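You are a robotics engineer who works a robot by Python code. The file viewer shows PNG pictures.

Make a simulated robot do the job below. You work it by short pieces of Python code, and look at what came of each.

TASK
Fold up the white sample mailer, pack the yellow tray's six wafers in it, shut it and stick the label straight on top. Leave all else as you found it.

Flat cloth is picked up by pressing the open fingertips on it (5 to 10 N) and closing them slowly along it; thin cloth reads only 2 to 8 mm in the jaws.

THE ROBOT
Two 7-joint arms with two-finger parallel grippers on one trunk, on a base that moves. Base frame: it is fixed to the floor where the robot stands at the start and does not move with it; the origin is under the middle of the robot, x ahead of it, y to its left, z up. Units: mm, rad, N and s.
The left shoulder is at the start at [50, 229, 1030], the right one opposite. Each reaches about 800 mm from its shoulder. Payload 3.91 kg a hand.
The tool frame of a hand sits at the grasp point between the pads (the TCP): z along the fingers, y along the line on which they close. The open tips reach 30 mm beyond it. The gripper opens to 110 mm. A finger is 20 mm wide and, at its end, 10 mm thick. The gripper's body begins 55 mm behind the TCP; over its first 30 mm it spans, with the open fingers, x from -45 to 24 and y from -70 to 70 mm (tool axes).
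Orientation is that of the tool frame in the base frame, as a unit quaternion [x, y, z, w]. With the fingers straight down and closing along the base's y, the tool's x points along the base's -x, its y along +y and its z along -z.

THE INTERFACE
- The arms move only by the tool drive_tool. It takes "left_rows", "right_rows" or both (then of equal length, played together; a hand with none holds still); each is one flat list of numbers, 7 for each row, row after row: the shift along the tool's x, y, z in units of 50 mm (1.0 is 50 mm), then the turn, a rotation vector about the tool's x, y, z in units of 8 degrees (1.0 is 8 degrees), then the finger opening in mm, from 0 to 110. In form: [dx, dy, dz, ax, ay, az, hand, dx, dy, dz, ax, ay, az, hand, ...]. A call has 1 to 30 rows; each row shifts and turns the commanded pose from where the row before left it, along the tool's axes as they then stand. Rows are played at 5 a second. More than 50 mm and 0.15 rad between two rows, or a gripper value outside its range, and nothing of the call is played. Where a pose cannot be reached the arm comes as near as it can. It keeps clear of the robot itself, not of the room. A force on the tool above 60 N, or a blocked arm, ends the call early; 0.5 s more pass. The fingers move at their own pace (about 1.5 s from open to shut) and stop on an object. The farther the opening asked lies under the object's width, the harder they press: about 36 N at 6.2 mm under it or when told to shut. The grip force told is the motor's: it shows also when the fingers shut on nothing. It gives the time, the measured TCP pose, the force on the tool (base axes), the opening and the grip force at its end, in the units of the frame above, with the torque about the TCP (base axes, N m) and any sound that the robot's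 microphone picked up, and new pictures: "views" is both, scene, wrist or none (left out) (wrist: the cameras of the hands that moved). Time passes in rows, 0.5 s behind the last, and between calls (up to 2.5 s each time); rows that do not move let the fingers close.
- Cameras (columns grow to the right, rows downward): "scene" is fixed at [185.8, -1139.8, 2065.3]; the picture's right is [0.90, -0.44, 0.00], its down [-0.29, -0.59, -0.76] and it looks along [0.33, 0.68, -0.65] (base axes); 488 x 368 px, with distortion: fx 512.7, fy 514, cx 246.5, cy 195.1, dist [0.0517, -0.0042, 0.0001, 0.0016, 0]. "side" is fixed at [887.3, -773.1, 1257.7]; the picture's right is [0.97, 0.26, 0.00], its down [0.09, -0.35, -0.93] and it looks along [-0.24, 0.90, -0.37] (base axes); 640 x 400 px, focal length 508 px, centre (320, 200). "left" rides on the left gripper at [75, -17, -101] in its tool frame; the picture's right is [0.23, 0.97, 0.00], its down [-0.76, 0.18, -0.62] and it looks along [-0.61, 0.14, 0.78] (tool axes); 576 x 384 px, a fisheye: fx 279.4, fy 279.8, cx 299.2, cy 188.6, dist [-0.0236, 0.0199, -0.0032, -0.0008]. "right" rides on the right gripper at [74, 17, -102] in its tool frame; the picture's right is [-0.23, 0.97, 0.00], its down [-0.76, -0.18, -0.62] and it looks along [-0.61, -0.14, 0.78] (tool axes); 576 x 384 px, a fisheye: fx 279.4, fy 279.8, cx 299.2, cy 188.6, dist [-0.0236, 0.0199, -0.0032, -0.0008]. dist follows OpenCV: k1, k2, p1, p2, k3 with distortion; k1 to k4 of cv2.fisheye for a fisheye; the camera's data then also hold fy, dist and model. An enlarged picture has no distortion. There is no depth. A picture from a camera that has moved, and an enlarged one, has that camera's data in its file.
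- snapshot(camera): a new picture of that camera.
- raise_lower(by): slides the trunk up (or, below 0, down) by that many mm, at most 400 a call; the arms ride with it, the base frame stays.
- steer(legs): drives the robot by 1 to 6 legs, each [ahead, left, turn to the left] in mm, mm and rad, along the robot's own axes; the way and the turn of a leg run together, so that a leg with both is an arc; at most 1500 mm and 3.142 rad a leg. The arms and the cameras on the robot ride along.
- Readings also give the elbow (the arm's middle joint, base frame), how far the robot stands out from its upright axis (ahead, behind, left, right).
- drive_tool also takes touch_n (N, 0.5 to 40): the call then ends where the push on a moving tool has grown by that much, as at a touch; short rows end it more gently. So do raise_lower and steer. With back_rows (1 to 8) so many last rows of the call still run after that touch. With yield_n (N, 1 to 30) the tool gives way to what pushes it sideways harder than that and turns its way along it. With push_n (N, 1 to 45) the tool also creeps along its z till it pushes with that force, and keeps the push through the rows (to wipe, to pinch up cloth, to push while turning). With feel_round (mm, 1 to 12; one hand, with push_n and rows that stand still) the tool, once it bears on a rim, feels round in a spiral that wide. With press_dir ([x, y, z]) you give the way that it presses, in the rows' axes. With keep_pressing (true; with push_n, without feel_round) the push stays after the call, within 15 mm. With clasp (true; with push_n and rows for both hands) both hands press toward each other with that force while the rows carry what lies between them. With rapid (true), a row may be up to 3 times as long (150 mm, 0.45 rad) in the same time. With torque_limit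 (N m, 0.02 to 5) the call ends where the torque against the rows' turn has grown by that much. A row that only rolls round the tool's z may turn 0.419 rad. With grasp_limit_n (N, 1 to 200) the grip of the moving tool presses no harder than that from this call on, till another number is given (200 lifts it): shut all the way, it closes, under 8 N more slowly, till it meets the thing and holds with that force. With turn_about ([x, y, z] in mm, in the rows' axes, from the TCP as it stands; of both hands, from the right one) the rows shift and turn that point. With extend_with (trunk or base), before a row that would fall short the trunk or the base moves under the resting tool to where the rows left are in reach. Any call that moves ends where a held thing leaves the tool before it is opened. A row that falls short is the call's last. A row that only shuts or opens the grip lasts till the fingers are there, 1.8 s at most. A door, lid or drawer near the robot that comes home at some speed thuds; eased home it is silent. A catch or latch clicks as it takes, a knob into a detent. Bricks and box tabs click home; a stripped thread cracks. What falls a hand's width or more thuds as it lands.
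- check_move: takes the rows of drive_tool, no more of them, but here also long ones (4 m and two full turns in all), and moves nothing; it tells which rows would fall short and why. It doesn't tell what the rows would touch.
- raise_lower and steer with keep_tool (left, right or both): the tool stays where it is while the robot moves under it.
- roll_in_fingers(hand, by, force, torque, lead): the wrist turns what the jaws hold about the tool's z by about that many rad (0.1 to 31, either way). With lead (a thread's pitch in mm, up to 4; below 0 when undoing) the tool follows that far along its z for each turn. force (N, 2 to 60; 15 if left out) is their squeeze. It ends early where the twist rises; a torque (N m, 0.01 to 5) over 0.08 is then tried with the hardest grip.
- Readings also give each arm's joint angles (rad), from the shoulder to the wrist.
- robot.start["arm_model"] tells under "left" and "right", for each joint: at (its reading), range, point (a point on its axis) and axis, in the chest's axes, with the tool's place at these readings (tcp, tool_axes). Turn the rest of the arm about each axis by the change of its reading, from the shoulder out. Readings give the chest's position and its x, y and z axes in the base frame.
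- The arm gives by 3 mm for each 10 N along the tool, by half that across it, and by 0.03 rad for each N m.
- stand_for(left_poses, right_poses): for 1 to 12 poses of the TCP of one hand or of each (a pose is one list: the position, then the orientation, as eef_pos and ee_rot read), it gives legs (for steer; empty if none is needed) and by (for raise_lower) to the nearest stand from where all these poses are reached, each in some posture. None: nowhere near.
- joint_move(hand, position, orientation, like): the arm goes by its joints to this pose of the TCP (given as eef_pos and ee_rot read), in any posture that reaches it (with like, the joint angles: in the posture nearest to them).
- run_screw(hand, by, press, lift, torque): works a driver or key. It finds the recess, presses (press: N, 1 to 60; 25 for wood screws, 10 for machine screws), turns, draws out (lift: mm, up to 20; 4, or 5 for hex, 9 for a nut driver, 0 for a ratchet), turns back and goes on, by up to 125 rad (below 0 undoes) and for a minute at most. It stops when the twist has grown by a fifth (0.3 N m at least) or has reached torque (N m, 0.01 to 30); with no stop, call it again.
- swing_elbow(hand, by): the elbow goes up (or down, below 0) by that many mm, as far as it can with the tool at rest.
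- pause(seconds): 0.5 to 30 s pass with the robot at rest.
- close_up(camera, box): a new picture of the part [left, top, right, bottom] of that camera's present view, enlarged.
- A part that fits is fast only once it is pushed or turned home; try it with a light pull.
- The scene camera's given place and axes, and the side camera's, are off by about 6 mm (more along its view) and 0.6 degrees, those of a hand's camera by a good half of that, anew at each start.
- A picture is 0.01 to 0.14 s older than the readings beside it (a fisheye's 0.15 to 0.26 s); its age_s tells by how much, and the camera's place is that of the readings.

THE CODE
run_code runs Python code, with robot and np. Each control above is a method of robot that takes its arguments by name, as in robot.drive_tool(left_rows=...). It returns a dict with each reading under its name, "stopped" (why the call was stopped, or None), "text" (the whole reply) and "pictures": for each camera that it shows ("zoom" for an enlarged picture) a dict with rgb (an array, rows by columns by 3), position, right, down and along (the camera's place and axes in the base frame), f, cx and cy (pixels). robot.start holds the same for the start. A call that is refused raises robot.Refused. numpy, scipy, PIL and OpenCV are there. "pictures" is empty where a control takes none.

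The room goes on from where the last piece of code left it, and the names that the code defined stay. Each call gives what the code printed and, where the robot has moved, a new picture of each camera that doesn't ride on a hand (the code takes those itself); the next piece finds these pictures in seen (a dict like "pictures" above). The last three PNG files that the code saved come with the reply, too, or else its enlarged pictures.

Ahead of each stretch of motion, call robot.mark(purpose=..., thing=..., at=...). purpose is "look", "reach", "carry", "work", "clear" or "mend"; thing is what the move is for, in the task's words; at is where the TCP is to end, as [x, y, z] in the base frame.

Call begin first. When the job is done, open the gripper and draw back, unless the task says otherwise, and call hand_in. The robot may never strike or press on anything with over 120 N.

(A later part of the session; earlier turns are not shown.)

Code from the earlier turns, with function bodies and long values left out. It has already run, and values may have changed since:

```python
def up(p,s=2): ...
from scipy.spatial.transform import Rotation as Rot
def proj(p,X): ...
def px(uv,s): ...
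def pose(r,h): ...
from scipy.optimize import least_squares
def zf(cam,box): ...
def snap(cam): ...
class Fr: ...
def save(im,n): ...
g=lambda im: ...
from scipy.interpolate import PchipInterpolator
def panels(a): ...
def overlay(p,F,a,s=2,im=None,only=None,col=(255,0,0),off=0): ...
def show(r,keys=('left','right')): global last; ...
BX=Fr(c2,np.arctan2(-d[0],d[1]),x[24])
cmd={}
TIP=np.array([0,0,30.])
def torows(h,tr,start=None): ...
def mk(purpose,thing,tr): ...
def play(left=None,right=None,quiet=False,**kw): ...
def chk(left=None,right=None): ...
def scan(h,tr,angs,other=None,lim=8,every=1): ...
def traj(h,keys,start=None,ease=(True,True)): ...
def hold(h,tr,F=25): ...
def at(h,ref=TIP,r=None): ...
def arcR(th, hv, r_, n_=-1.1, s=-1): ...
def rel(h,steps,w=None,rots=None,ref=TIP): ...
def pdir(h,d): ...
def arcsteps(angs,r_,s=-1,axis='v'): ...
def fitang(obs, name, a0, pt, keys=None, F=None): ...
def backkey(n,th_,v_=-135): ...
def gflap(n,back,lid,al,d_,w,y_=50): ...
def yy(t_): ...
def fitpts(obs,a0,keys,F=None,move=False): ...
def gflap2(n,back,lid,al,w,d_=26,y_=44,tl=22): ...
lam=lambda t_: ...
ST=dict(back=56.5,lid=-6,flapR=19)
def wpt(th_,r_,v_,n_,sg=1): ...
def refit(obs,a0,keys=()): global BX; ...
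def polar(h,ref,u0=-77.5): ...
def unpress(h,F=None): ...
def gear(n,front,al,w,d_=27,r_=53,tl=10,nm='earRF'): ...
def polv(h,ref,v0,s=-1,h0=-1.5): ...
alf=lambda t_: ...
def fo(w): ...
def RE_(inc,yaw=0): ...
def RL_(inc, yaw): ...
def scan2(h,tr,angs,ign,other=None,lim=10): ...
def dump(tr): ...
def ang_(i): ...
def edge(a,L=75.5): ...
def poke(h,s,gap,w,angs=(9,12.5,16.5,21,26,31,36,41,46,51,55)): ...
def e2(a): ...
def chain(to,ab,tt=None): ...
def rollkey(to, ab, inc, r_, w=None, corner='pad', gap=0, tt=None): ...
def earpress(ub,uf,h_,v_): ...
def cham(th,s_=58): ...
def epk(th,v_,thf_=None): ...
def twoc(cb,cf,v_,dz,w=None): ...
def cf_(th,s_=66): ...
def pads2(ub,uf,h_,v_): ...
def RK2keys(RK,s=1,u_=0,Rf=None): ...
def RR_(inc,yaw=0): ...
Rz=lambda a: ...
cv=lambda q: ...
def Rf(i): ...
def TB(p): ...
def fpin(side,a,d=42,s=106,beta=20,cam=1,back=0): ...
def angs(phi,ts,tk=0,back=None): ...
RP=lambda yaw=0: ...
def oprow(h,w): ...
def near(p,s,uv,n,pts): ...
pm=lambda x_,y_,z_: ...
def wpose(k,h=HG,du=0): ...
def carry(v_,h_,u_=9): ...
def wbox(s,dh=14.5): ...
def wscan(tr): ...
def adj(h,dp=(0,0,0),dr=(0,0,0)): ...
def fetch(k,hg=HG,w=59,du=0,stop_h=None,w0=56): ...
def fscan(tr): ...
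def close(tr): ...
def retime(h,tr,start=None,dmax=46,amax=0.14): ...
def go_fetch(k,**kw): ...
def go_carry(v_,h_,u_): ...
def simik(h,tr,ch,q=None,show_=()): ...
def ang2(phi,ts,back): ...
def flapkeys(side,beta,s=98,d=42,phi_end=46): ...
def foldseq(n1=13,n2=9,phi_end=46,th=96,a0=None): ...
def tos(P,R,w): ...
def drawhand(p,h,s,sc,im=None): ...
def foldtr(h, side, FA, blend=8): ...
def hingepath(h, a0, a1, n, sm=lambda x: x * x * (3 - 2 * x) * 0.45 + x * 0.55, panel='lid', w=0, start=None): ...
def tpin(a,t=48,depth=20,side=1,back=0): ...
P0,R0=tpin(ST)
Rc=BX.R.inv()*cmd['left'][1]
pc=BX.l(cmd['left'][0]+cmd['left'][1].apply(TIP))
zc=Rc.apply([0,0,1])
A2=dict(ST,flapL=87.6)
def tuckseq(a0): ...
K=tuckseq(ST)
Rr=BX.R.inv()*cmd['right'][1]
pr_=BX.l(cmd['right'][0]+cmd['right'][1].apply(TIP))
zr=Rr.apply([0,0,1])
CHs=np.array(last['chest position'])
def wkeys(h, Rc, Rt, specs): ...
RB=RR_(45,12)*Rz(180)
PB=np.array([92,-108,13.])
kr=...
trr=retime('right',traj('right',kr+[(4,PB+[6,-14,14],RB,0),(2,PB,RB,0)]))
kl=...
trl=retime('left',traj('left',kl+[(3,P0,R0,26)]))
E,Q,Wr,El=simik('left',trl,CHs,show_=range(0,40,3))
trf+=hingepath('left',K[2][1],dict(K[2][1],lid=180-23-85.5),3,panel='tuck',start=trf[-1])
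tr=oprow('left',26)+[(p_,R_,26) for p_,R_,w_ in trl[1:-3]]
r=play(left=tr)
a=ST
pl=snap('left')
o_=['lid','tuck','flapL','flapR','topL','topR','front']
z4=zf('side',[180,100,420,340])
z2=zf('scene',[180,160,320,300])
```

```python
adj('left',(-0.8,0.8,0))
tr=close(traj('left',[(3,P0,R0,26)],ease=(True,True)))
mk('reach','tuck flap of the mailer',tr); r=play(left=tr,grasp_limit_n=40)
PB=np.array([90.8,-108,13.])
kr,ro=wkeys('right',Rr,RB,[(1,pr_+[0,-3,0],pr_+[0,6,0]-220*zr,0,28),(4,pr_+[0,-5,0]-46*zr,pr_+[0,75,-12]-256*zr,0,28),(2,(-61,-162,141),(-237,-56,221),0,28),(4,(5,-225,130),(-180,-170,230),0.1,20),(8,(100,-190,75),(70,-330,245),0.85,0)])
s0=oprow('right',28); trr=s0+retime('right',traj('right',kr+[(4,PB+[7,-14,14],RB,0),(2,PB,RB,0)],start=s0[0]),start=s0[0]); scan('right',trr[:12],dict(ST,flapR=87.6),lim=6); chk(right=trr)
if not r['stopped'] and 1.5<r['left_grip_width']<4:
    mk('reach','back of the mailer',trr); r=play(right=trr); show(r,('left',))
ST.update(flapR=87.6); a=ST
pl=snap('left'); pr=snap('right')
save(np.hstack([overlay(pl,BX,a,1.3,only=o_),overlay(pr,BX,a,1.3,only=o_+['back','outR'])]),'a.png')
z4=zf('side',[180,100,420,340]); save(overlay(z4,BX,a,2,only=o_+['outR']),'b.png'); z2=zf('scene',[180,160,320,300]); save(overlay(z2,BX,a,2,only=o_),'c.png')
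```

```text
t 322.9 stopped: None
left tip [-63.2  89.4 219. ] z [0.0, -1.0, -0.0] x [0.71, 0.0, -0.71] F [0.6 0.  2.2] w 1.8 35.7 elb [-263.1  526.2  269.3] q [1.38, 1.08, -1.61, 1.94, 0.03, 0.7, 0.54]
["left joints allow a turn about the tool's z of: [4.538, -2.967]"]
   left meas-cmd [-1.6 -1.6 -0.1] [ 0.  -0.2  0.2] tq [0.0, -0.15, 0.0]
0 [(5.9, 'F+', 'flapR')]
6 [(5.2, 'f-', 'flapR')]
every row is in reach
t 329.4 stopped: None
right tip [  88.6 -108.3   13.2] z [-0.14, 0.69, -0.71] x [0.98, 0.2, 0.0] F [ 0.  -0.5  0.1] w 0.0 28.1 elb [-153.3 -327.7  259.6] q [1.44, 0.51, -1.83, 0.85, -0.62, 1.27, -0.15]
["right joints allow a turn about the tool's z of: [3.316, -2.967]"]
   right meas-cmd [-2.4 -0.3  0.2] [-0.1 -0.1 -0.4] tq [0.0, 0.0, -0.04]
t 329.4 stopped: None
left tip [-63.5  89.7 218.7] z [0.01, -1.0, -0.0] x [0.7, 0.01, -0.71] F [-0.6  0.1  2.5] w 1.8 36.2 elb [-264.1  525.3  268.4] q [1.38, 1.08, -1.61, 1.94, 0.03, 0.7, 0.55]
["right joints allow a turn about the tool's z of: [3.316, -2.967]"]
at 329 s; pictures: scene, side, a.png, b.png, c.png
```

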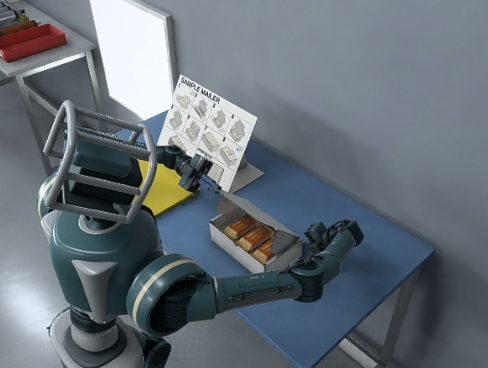

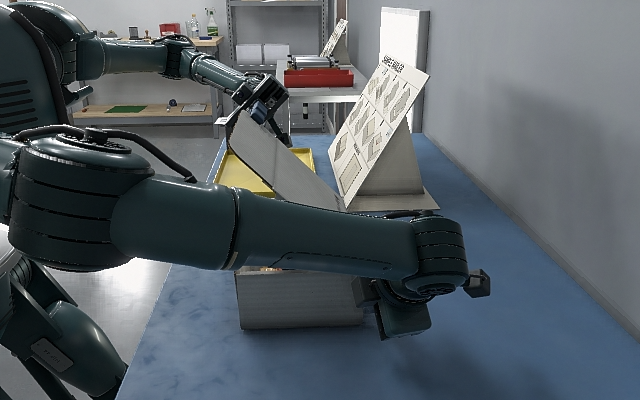

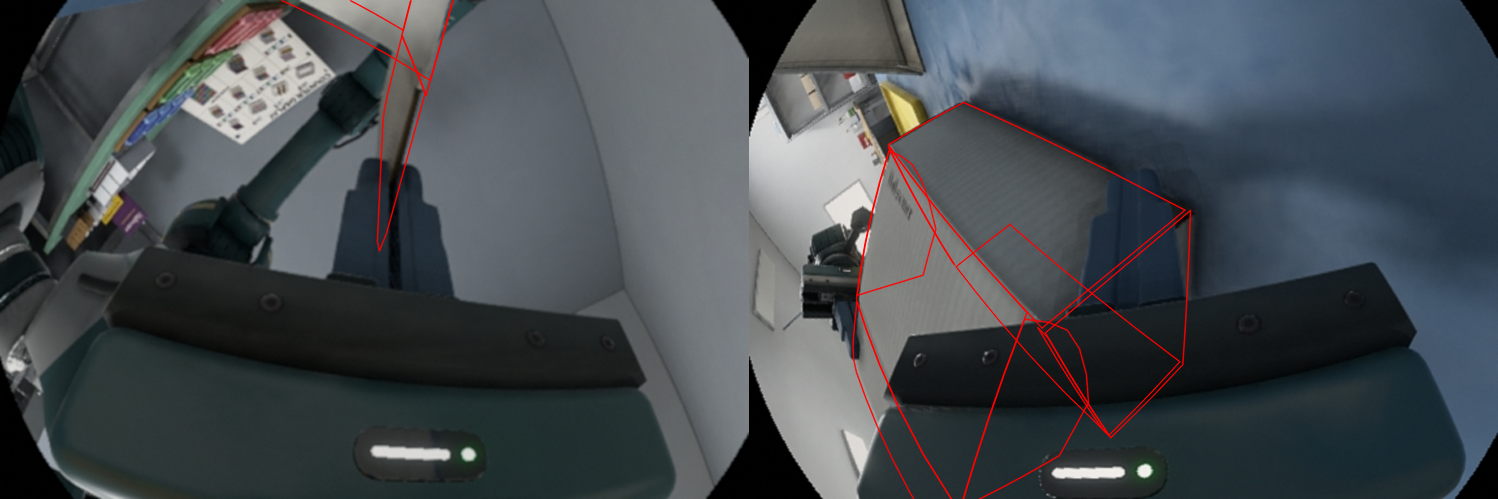

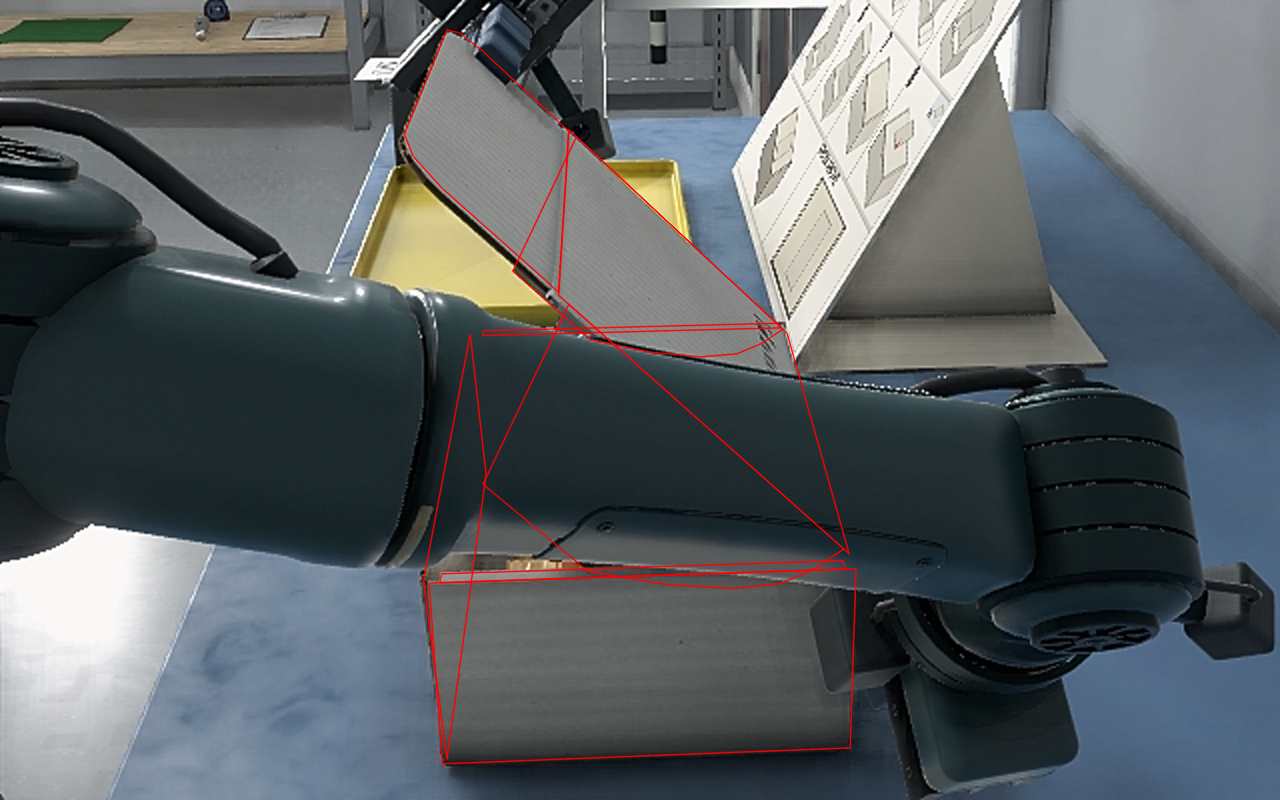

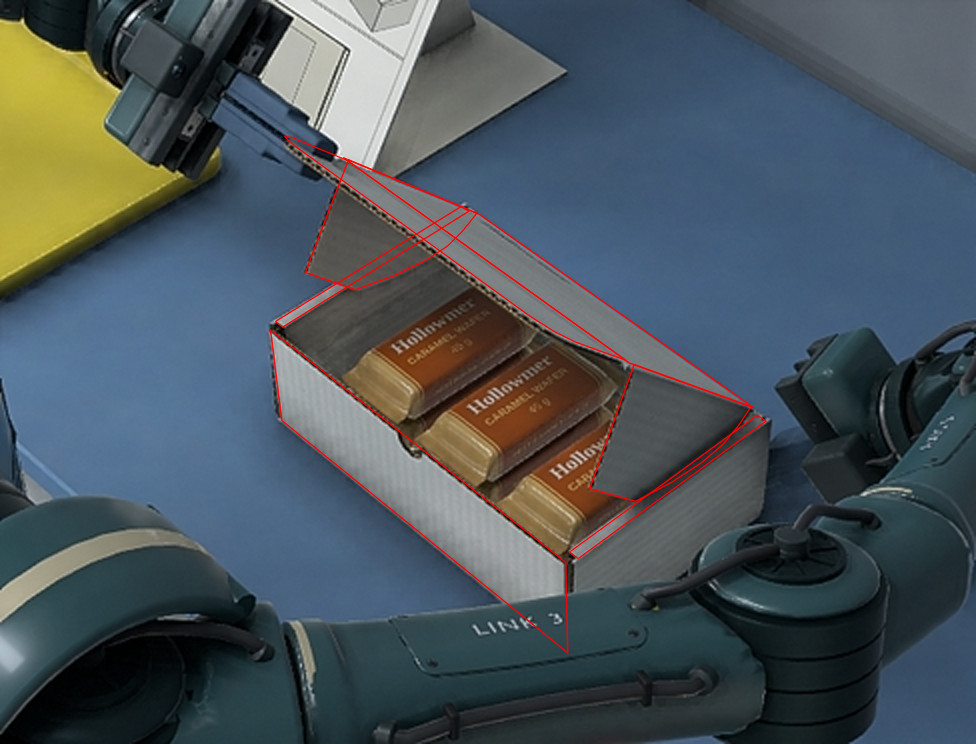

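```python
def multipath(h,A,ns,panel='tuck',start=None,w=0):
    p,R,_=start or cmd[h]; G=np.eye(4); G[:3,:3]=(BX.R.inv()*R).as_matrix(); G[:3,3]=BX.l(p); L=np.linalg.inv(panels(A[0])[panel][0])@G
    ks=['back','lid','tuck']; ts=np.r_[0,np.cumsum(ns)]; f=PchipInterpolator(ts,[[a[k] for k in ks] for a in A]); out=[];As=[]
    for i in range(1,ts[-1]+1):
        a=dict(A[0],**dict(zip(ks,f(i)))); G=panels(a)[panel][0]@L; out.append((BX.w(G[:3,3]),BX.R*Rot.from_matrix(G[:3,:3]),w)); As.append(a)
    return out,As
mkA=lambda phi,th,b_: dict(ST,back=b_,lid=180-phi-b_,tuck=th)
ph0=180-ST['back']-ST['lid']
trf,As=multipath('left',[ST,mkA(ph0,5,89.5),mkA(42,80,89),mkA(35,95,87.3),mkA(31.5,98,86.3)],[1,11,3,2]); torows('left',trf)
scan2('left',trf,lambda i:As[i],['tuck'],lim=8); chk(left=trf)
mk('work','tuck flap of the mailer',trf); r=play(left=trf); show(r,('right',))
a=As[-1]
pl=snap('left'); pr=snap('right')
save(np.hstack([overlay(pl,BX,a,2,only=o_)[:500,300:900],overlay(pr,BX,a,2,only=o_+['back','outR'])[:500,100:900]]),'a.png')
z4=zf('side',[200,150,400,340]); save(overlay(z4,BX,a,2,only=o_+['outR']),'b.png'); z2=zf('scene',[195,185,305,295]); save(np.hstack([up(z2,2)[:,100:876],overlay(z2,BX,a,2,only=o_)[:,100:876]]),'c.png')
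```

```text
12 [(5.7, 'F-', 'flapL')]
13 [(3.5, 'F-', 'flapL'), (5.8, 'f-', 'flapL'), (6.6, 'F-', 'flapL')]
14 [(2.8, 'f-', 'flapL'), (3.1, 'F-', 'flapL'), (3.5, 'F-', 'flapL'), (7.8, 'F-', 'flapL')]
15 [(1.0, 'f-', 'flapL'), (3.1, 'F-', 'flapL'), (3.5, 'F-', 'flapL'), (5.8, 'F-', 'flapL')]
16 [(0.2, 'f-', 'flapL'), (3.1, 'F-', 'flapL'), (3.5, 'F-', 'flapL'), (4.8, 'F-', 'flapL')]
every row is in reach
t 333.2 stopped: None
left tip [-68.6  91.3 112.7] z [-0.0, -1.0, 0.0] x [0.4, 0.0, 0.92] F [-3.3  2.1  2.7] w 1.8 35.7 elb [-286.8  505.5  169.3] q [0.78, 0.97, -1.17, 1.8, -0.31, 0.8, -1.4]
["left joints allow a turn about the tool's z of: [2.094, -5.236]"]
   left meas-cmd [-3.2  0.3  0.4] [-0.1  0.  -0.3] tq [-0.01, 0.03, -0.24]
t 333.2 stopped: None
right tip [  90.4 -109.1   12.4] z [-0.14, 0.69, -0.71] x [0.98, 0.2, 0.0] F [ 2.1 -0.1 -0.4] w 0.0 28.6 elb [-153.3 -327.7  259.6] q [1.44, 0.51, -1.83, 0.85, -0.62, 1.27, -0.15]
["left joints allow a turn about the tool's z of: [2.094, -5.236]"]
at 333 s; pictures: scene, side, a.png, b.png, c.png
```

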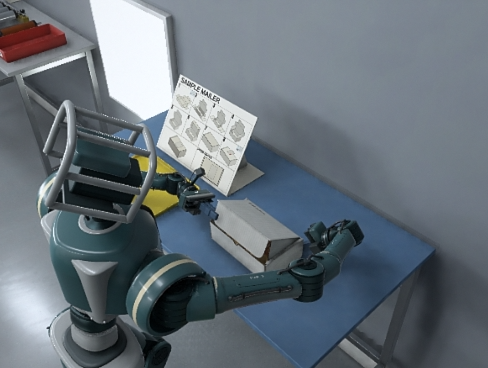

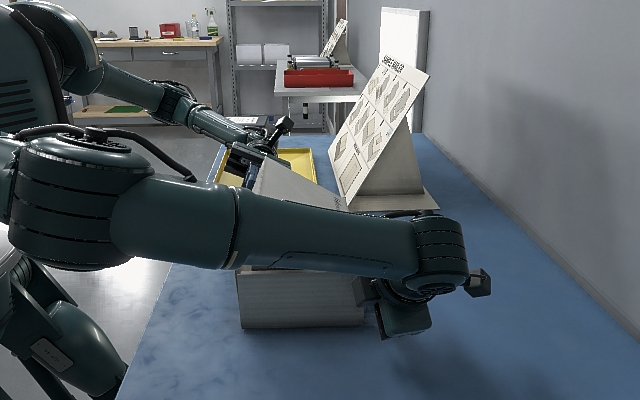

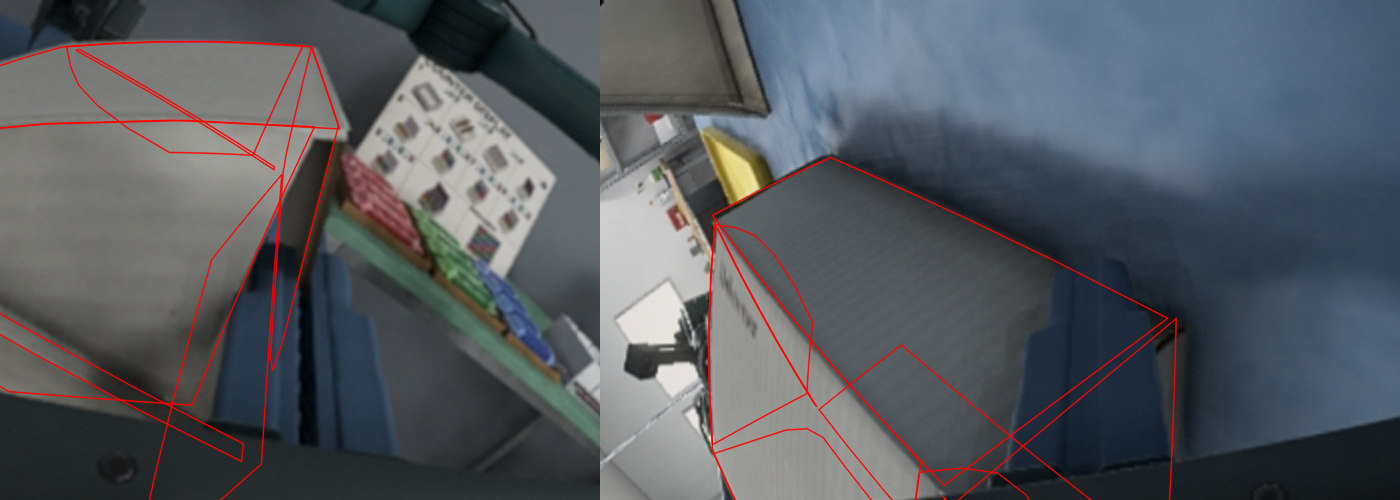

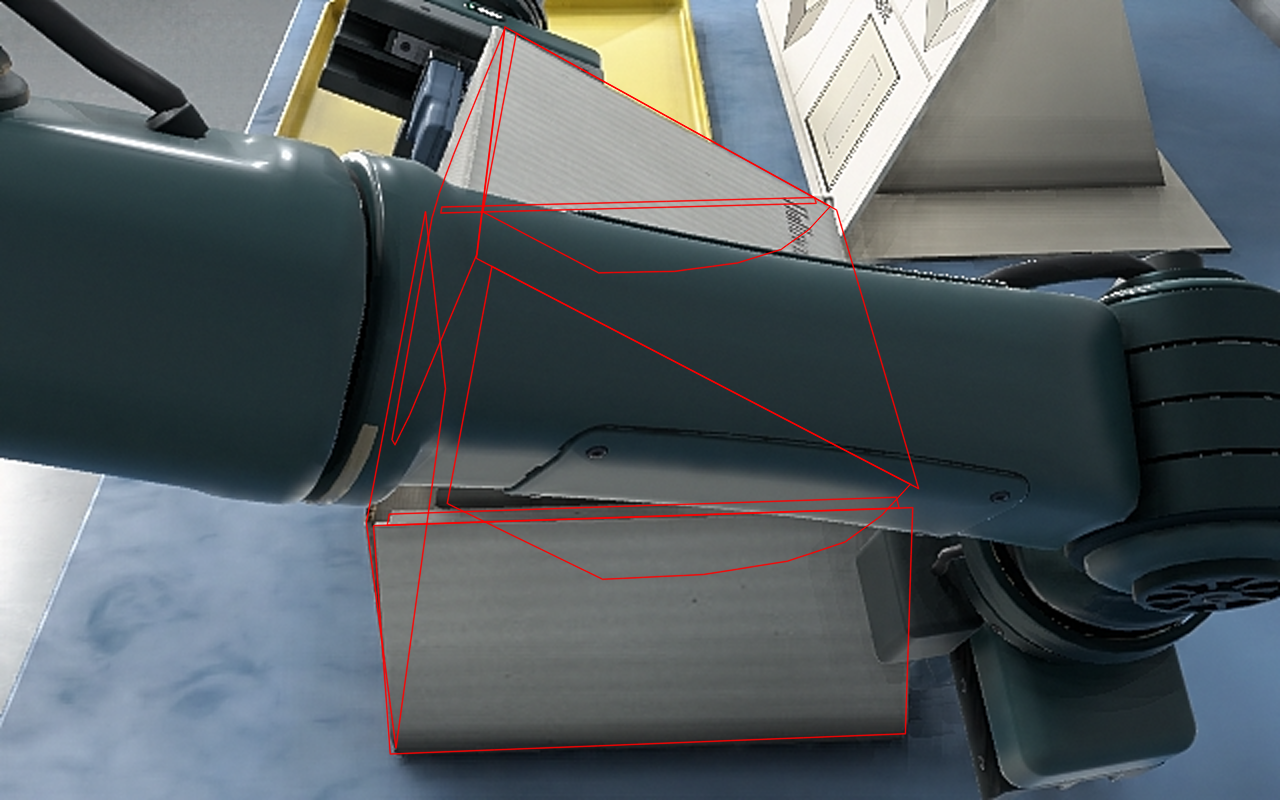

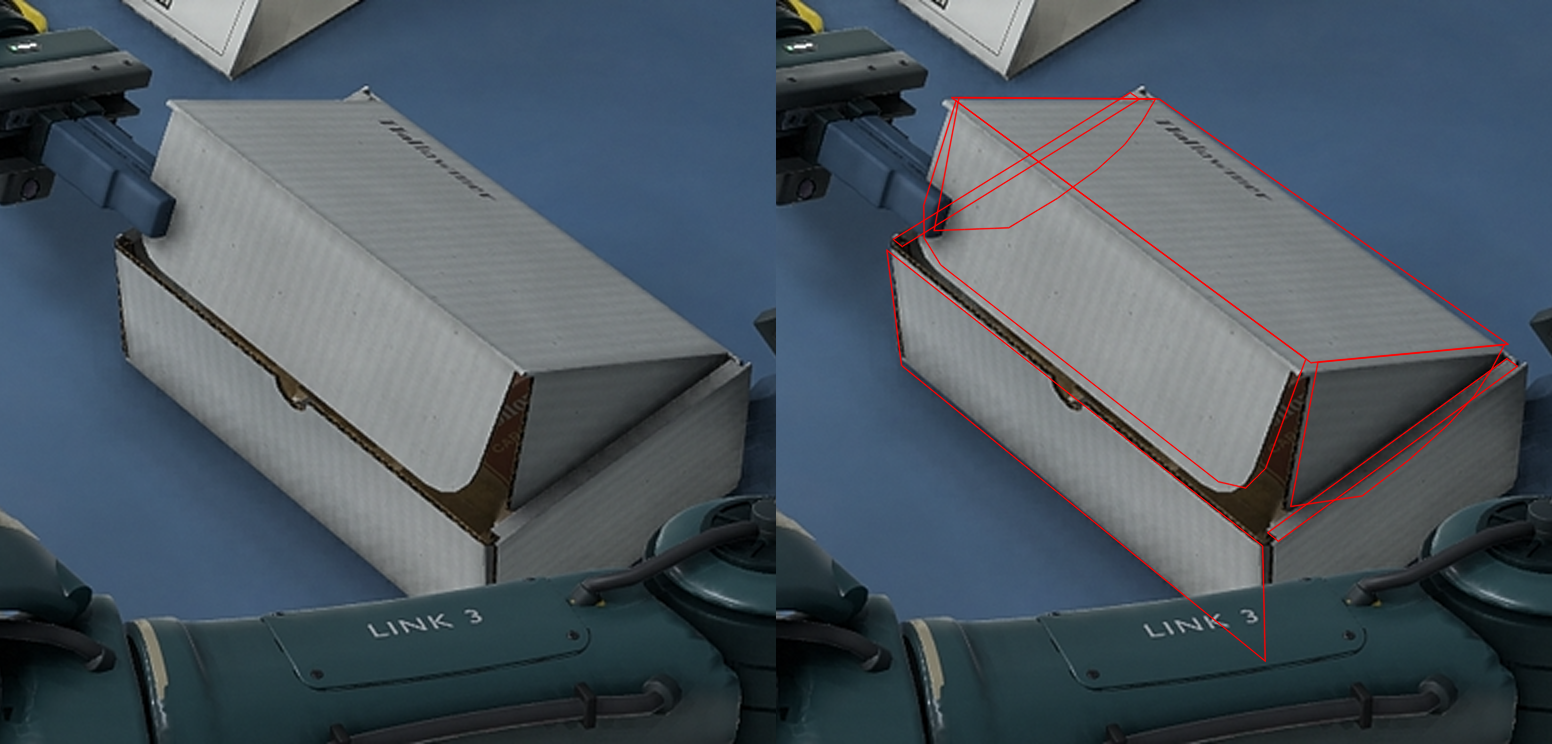

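```python
def fit_tuck(obs,a0,tpin_t=49.0,wh=2.0):
    global BX
    p,R=pose(last,'left'); tipw=p+R.apply(TIP); xw=R.apply([1,0,0]); keys=['front','back','lid','tuck']
    def f(x_):
        a_=dict(a0); a_.update(dict(zip(keys,x_))); P=panels(a_); F2=Fr(BX.w([x_[4],x_[5],0]),BX.yaw+np.radians(x_[6]),BX.o[2])
        e=[proj(p_,F2.w((P[n][0]@np.r_[pt,1])[:3]))[0]-px(uv,s) for p_,s,uv,n,pt in obs]
        M=P['tuck'][0]; loc=np.linalg.inv(M)@np.r_[F2.l(tipw),1]; xl=M[:3,:3].T@F2.R.inv().apply(xw)
        return np.concatenate(e+[[wh*loc[2],0.7*(loc[0]-tpin_t),np.degrees(xl[2])*0.7]])
    s=least_squares(f,[a0[k] for k in keys]+[0.1]*3); x_=s.x; print(dict(zip(keys+['du','dv','dyaw'],np.round(x_,1).tolist())),np.round(s.fun,1))
    BX=Fr(BX.w([x_[4],x_[5],0]),BX.yaw+np.radians(x_[6]),BX.o[2]); a_=dict(a0); a_.update(dict(zip(keys,x_))); return a_
def tipgap(a):
    P=panels(a); tip=(P['tuck'][0]@[73.5,0,-1.5,1])[:3]; hg=(P['lid'][0]@[0,0,0,1])[:3]; fw=(P['front'][0]@[78,0,1.5,1])[:3]
    print('phi',round(180-a['back']-a['lid'],1),'tip',tip,'wall',fw,'radial margin',round(np.linalg.norm(fw-hg)-np.linalg.norm(tip-hg),1))
ST.update(a)
obs=[near(z2,2,(219,245),'front',pm(78,123.5,0)),near(z2,2,(592,545),'front',pm(78,123.5,0)),near(z2,2,(467,91),'back',pm(79,123.5,0)),near(z2,2,(840,362),'back',pm(79,123.5,0)),
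 near(z2,2,(270,102),'lid',pm(151.5,115,-1)),near(z2,2,(622,375),'lid',pm(151.5,115,-1)),near(z2,2,(612,508),'flapR',[(72,121,0)]),near(z2,2,(227,358),'front',pm(0,123.5,0)),
 near(z4,2,(397,751),'outR',pm(0,79,-1.5)),near(z4,2,(378,525),'outR',pm(79.5,79,-1.5)),near(z4,2,(370,514),'front',pm(78,123.5,0)),near(z4,2,(497,29),'lid',pm(151.5,115,-1)),near(z4,2,(828,203),'back',pm(79,123.5,0)),near(z4,2,(437,504),'flapR',[(72,121,-1.5)]),
 near(pr,2,(100+232,155),'back',pm(0,123.5,-1.5)),near(pr,2,(100+116,216),'back',pm(79,123.5,-1.5))]
ST=fit_tuck(obs,ST); tipgap(ST)
save(np.hstack([up(z2,2)[:,100:876],overlay(z2,BX,ST,2,only=o_)[:,100:876]]),'c.png')
zl=zf('left',[200,40,380,220]); save(np.hstack([g(up(zl,2))[:,200:950],overlay(zl,BX,ST,2,only=['flapL','tuck','topL'])[:,200:950]]),'a.png')
```

```text
{'front': 87.7, 'back': 90.1, 'lid': 59.2, 'tuck': 96.2, 'du': 2.4, 'dv': 0.6, 'dyaw': -0.4} [-1.7  0.4 -2.1 -1.1 -0.2 -0.2  0.9 -1.6 -1.3 -1.6  2.2 -3.1 -2.9  2.   0.8  1.1 -1.4  1.5 -0.2  0.3  1.9  4.4 -0.1 -1.3  0.4 -1.2 -1.3  2.7 -2.  -2.5 -2.
 -0.2 -0.3 -2.  -0.7]
phi 30.7 tip [-84.2   0.   88.3] wall [-79.2   0.   76.5] radial margin -5.4
at 333 s; pictures: c.png, a.png
```

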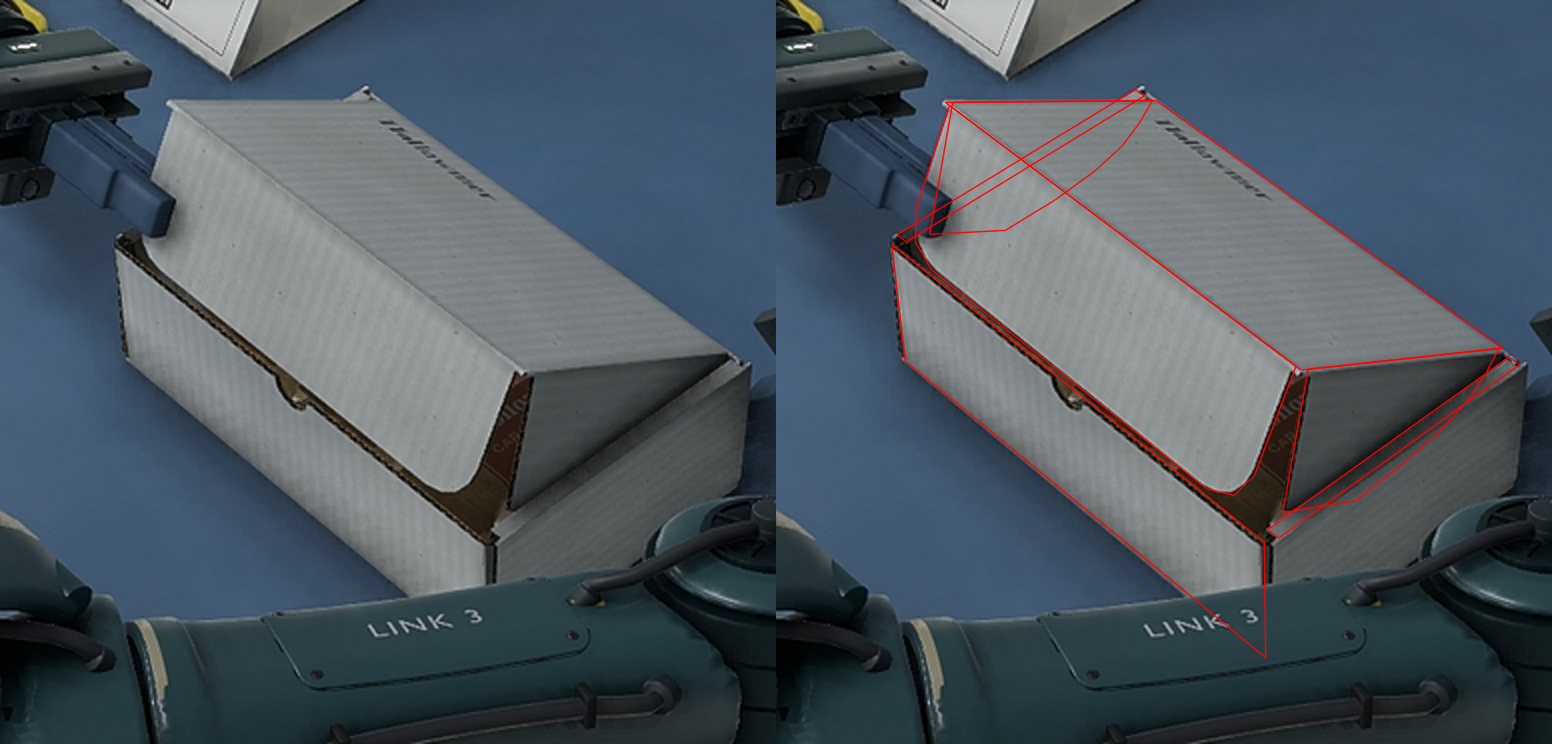

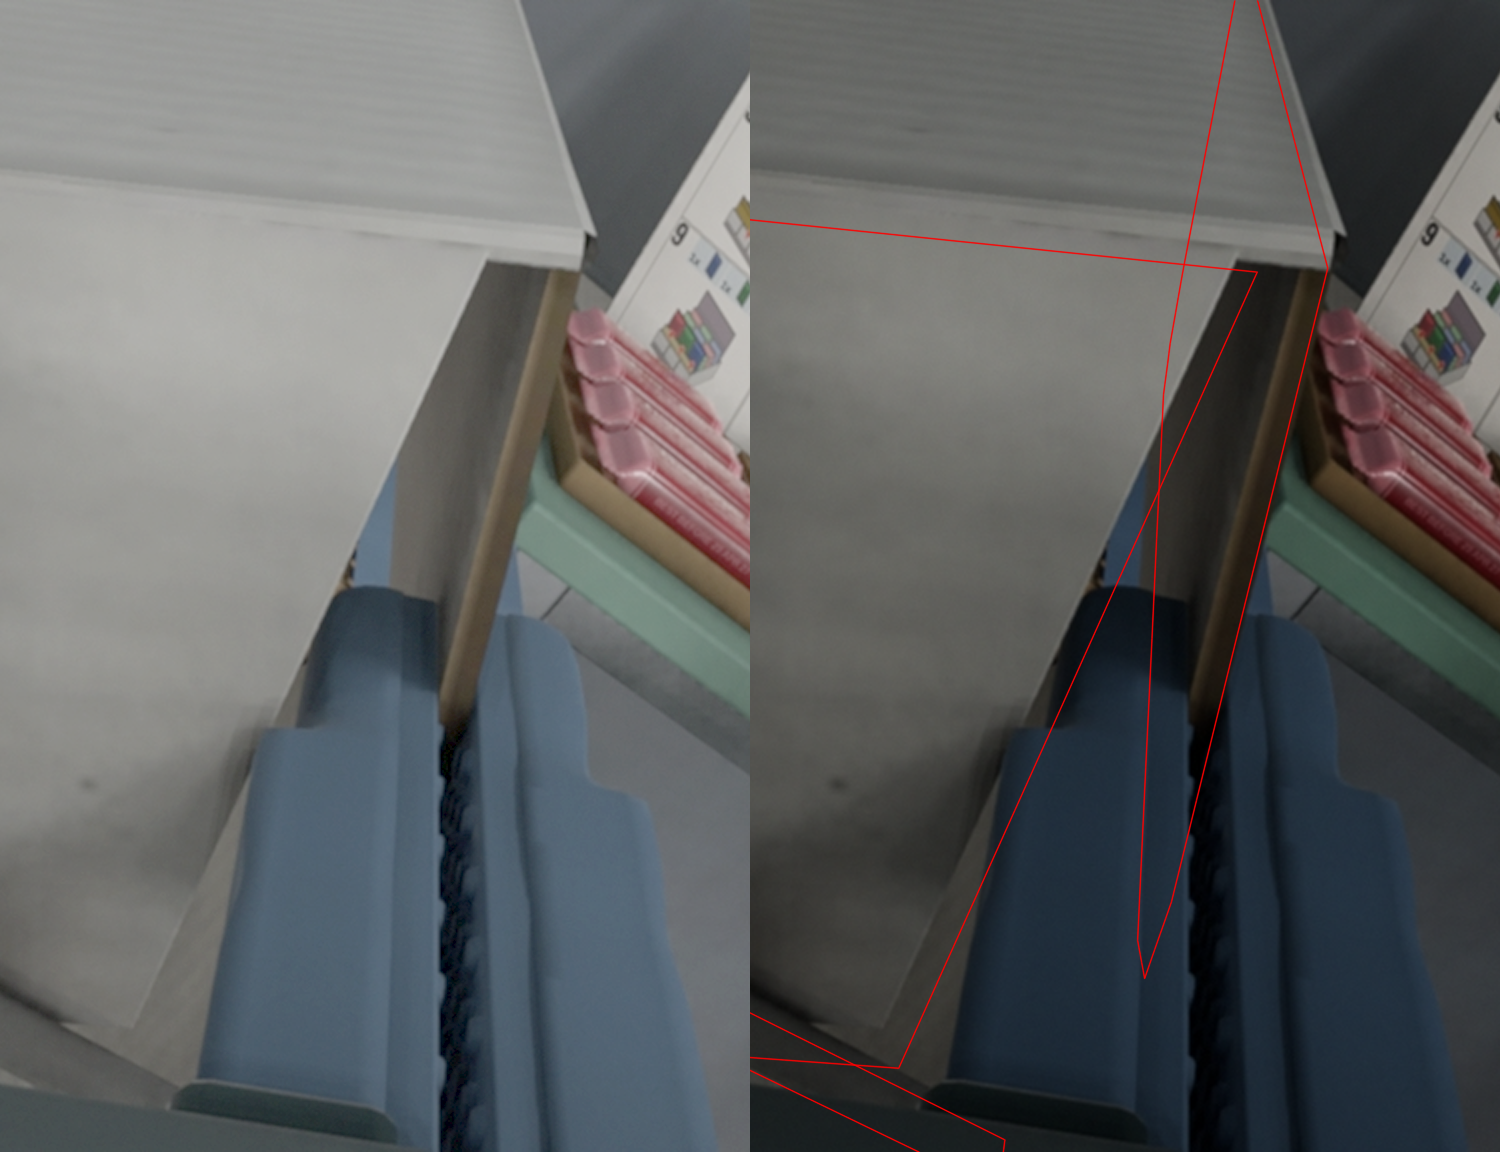

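```python
ph=180-ST['back']-ST['lid']; a0=dict(ST)
trf,As=multipath('left',[a0,mkA(ph-1.2,99.3,85.3)],[5]); print(BX.l(trf[-1][0])-BX.l(cmd['left'][0]))
mk('work','tuck flap of the mailer',trf); r=play(left=trf); show(r,('right',))
a=As[-1]
pr=snap('right'); z4=zf('side',[200,150,400,340]); z2=zf('scene',[195,185,305,295])
zl=zf('left',[200,40,380,220]); save(np.hstack([g(up(zl,1.3))[:,100:650],overlay(pr,BX,ST,2,only=['back','outR'])[:749,100:900]]),'a.png')
save(overlay(z4,BX,ST,2,only=['outR','front','lid']),'b.png'); save(np.hstack([up(z2,2)[:,100:876],overlay(z2,BX,ST,2,only=o_)[:,100:876]]),'c.png')
```

```text
[ 8.2  0.  -4.1]
t 334.5 stopped: None
left tip [-64.2  89.5 108.1] z [-0.01, -1.0, 0.0] x [0.32, 0.0, 0.95] F [-5.2  3.4  3.4] w 1.8 36.5 elb [-279.7  498.4  165.7] q [0.78, 0.94, -1.15, 1.75, -0.33, 0.84, -1.46]
["left joints allow a turn about the tool's z of: [2.094, -5.236]"]
   left meas-cmd [-3.5 -0.4 -0.1] [-0.2 -0.4 -1. ] tq [0.06, -0.07, -0.49]
t 334.5 stopped: None
right tip [  89.3 -109.7   14.5] z [-0.14, 0.69, -0.71] x [0.98, 0.21, 0.0] F [ 3.6 -2.1  0.1] w 0.0 28.0 elb [-151.3 -331.2  261.4] q [1.44, 0.52, -1.83, 0.85, -0.62, 1.26, -0.15]
["left joints allow a turn about the tool's z of: [2.094, -5.236]"]
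at 334 s; pictures: scene, side, a.png, b.png, c.png
```

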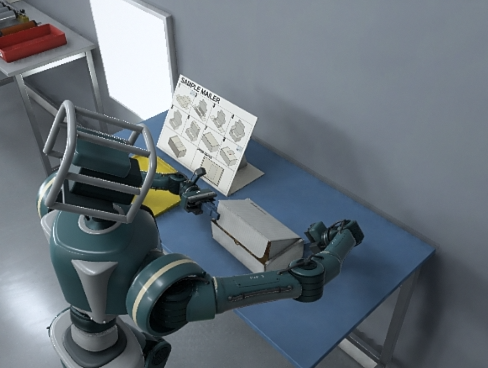

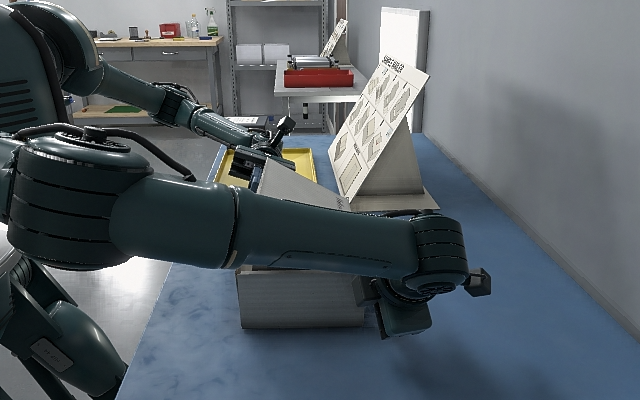

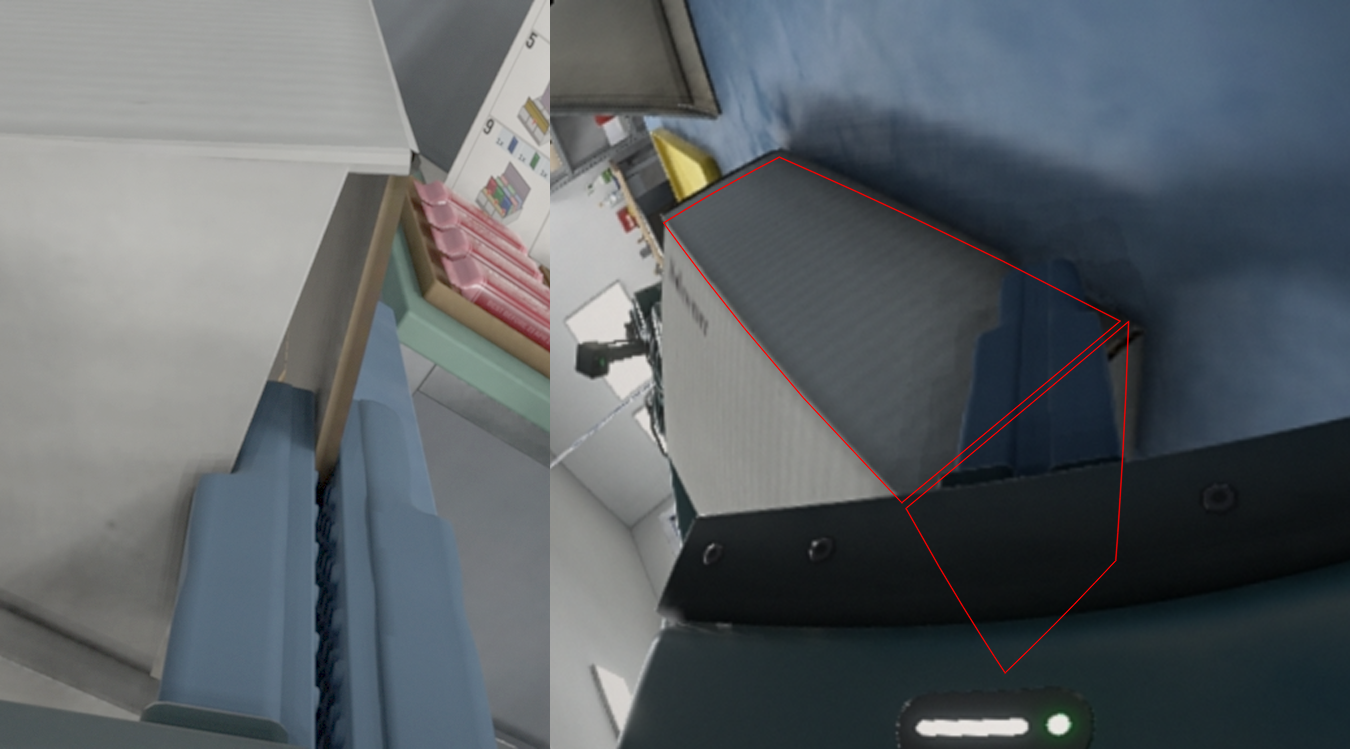

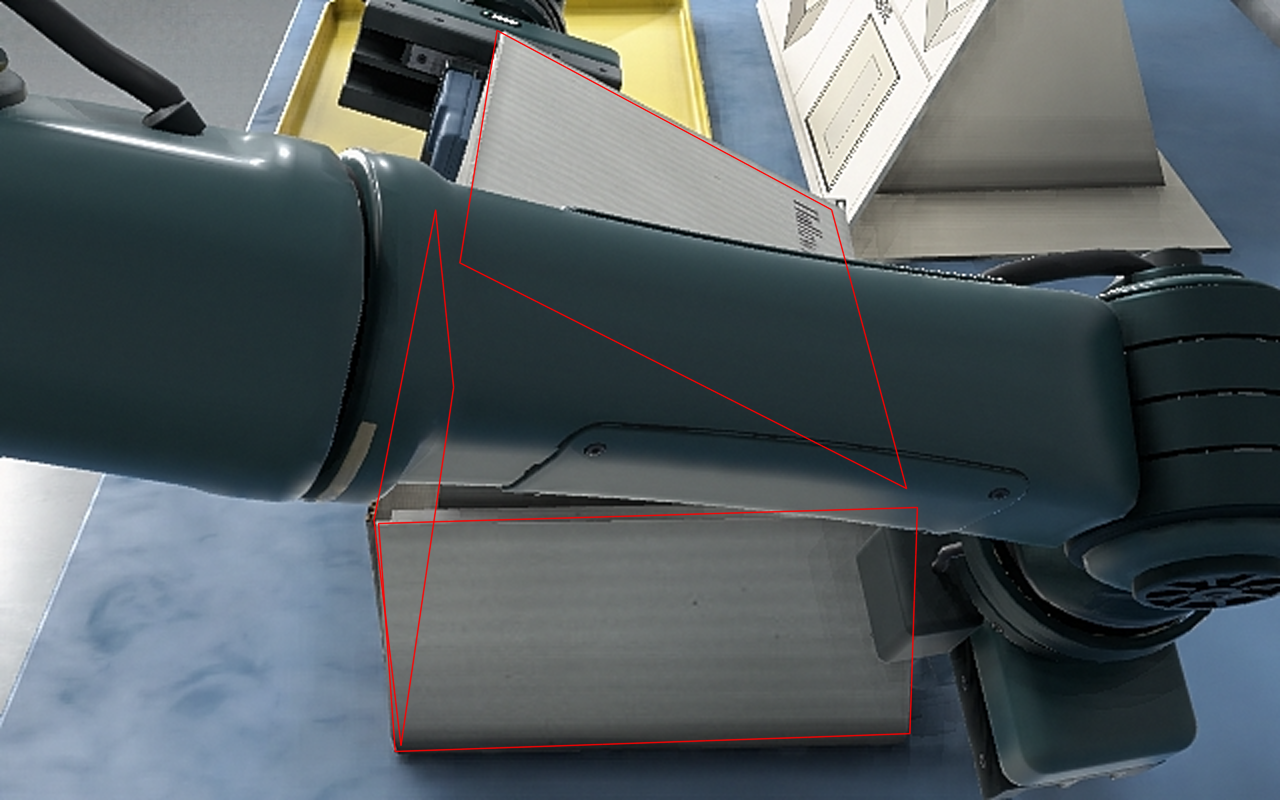

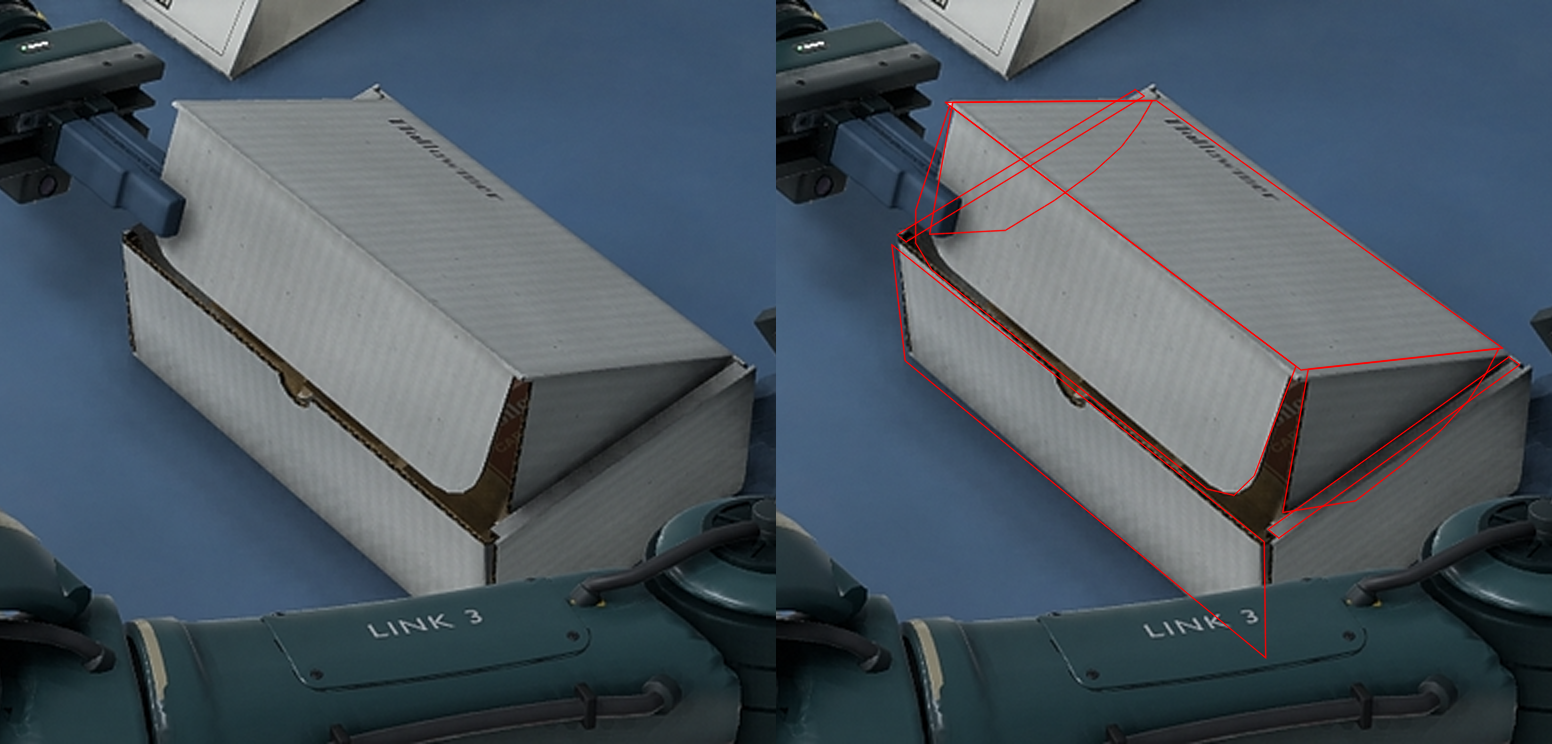

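```python
ST.update(tuck=99.5,lid=60)
obs=[near(z2,2,(226,243),'front',pm(78,123.5,0)),near(z2,2,(591,544),'front',pm(78,123.5,0)),near(z2,2,(478,89),'back',pm(79,123.5,0)),near(z2,2,(843,364),'back',pm(79,123.5,0)),
 near(z2,2,(275,104),'lid',pm(151.5,115,-1)),near(z2,2,(620,380),'lid',pm(151.5,115,-1)),near(z2,2,(612,512),'flapR',[(72,121,0)]),near(z2,2,(234,352),'front',pm(0,123.5,0)),
 near(z4,2,(398,750),'outR',pm(0,79,-1.5)),near(z4,2,(379,523),'outR',pm(79.5,79,-1.5)),near(z4,2,(371,511),'front',pm(78,123.5,0)),near(z4,2,(502,33),'lid',pm(151.5,115,-1)),near(z4,2,(840,204),'back',pm(79,123.5,0)),near(z4,2,(439,506),'flapR',[(72,121,-1.5)]),
 near(pr,2,(100+230,150),'back',pm(0,123.5,-1.5)),near(pr,2,(100+114,215),'back',pm(79,123.5,-1.5))]
ST=fit_tuck(obs,ST); tipgap(ST)
z6=zf('scene',[235,235,285,285]); z7=zf('scene',[200,205,250,255])
save(np.hstack([up(z6,1.8)[:,100:780],overlay(z6,BX,ST,1.8,only=['front','tuck'],off=-1.5)[:,100:780]]),'c.png')
save(np.hstack([up(z7,1.8)[:,100:780],overlay(z7,BX,ST,1.8,only=['front','tuck'],off=-1.5)[:,100:780]]),'b.png')
save(np.hstack([up(z2,2)[:,100:876],overlay(z2,BX,ST,2,only=o_)[:,100:876]]),'a.png')
```

```text
{'front': 87.3, 'back': 90.4, 'lid': 59.8, 'tuck': 101.8, 'du': 2.7, 'dv': -0.7, 'dyaw': -1.0} [-2.  -1.2 -2.2 -1.1 -1.  -0.2  1.1 -1.4 -1.3 -2.5  2.1 -3.4 -3.1  1.3  0.8  1.3 -1.   1.3  0.2  0.7  1.7  5.2  1.5 -0.9  0.  -0.9 -1.9  4.6 -1.5 -1.1 -2.1
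 -0.2  0.2 -1.6  0.6]
phi 29.8 tip [-78.3   0.   83.1] wall [-79.6   0.   76.5] radial margin 1.2
at 334 s; pictures: c.png, b.png, a.png
```

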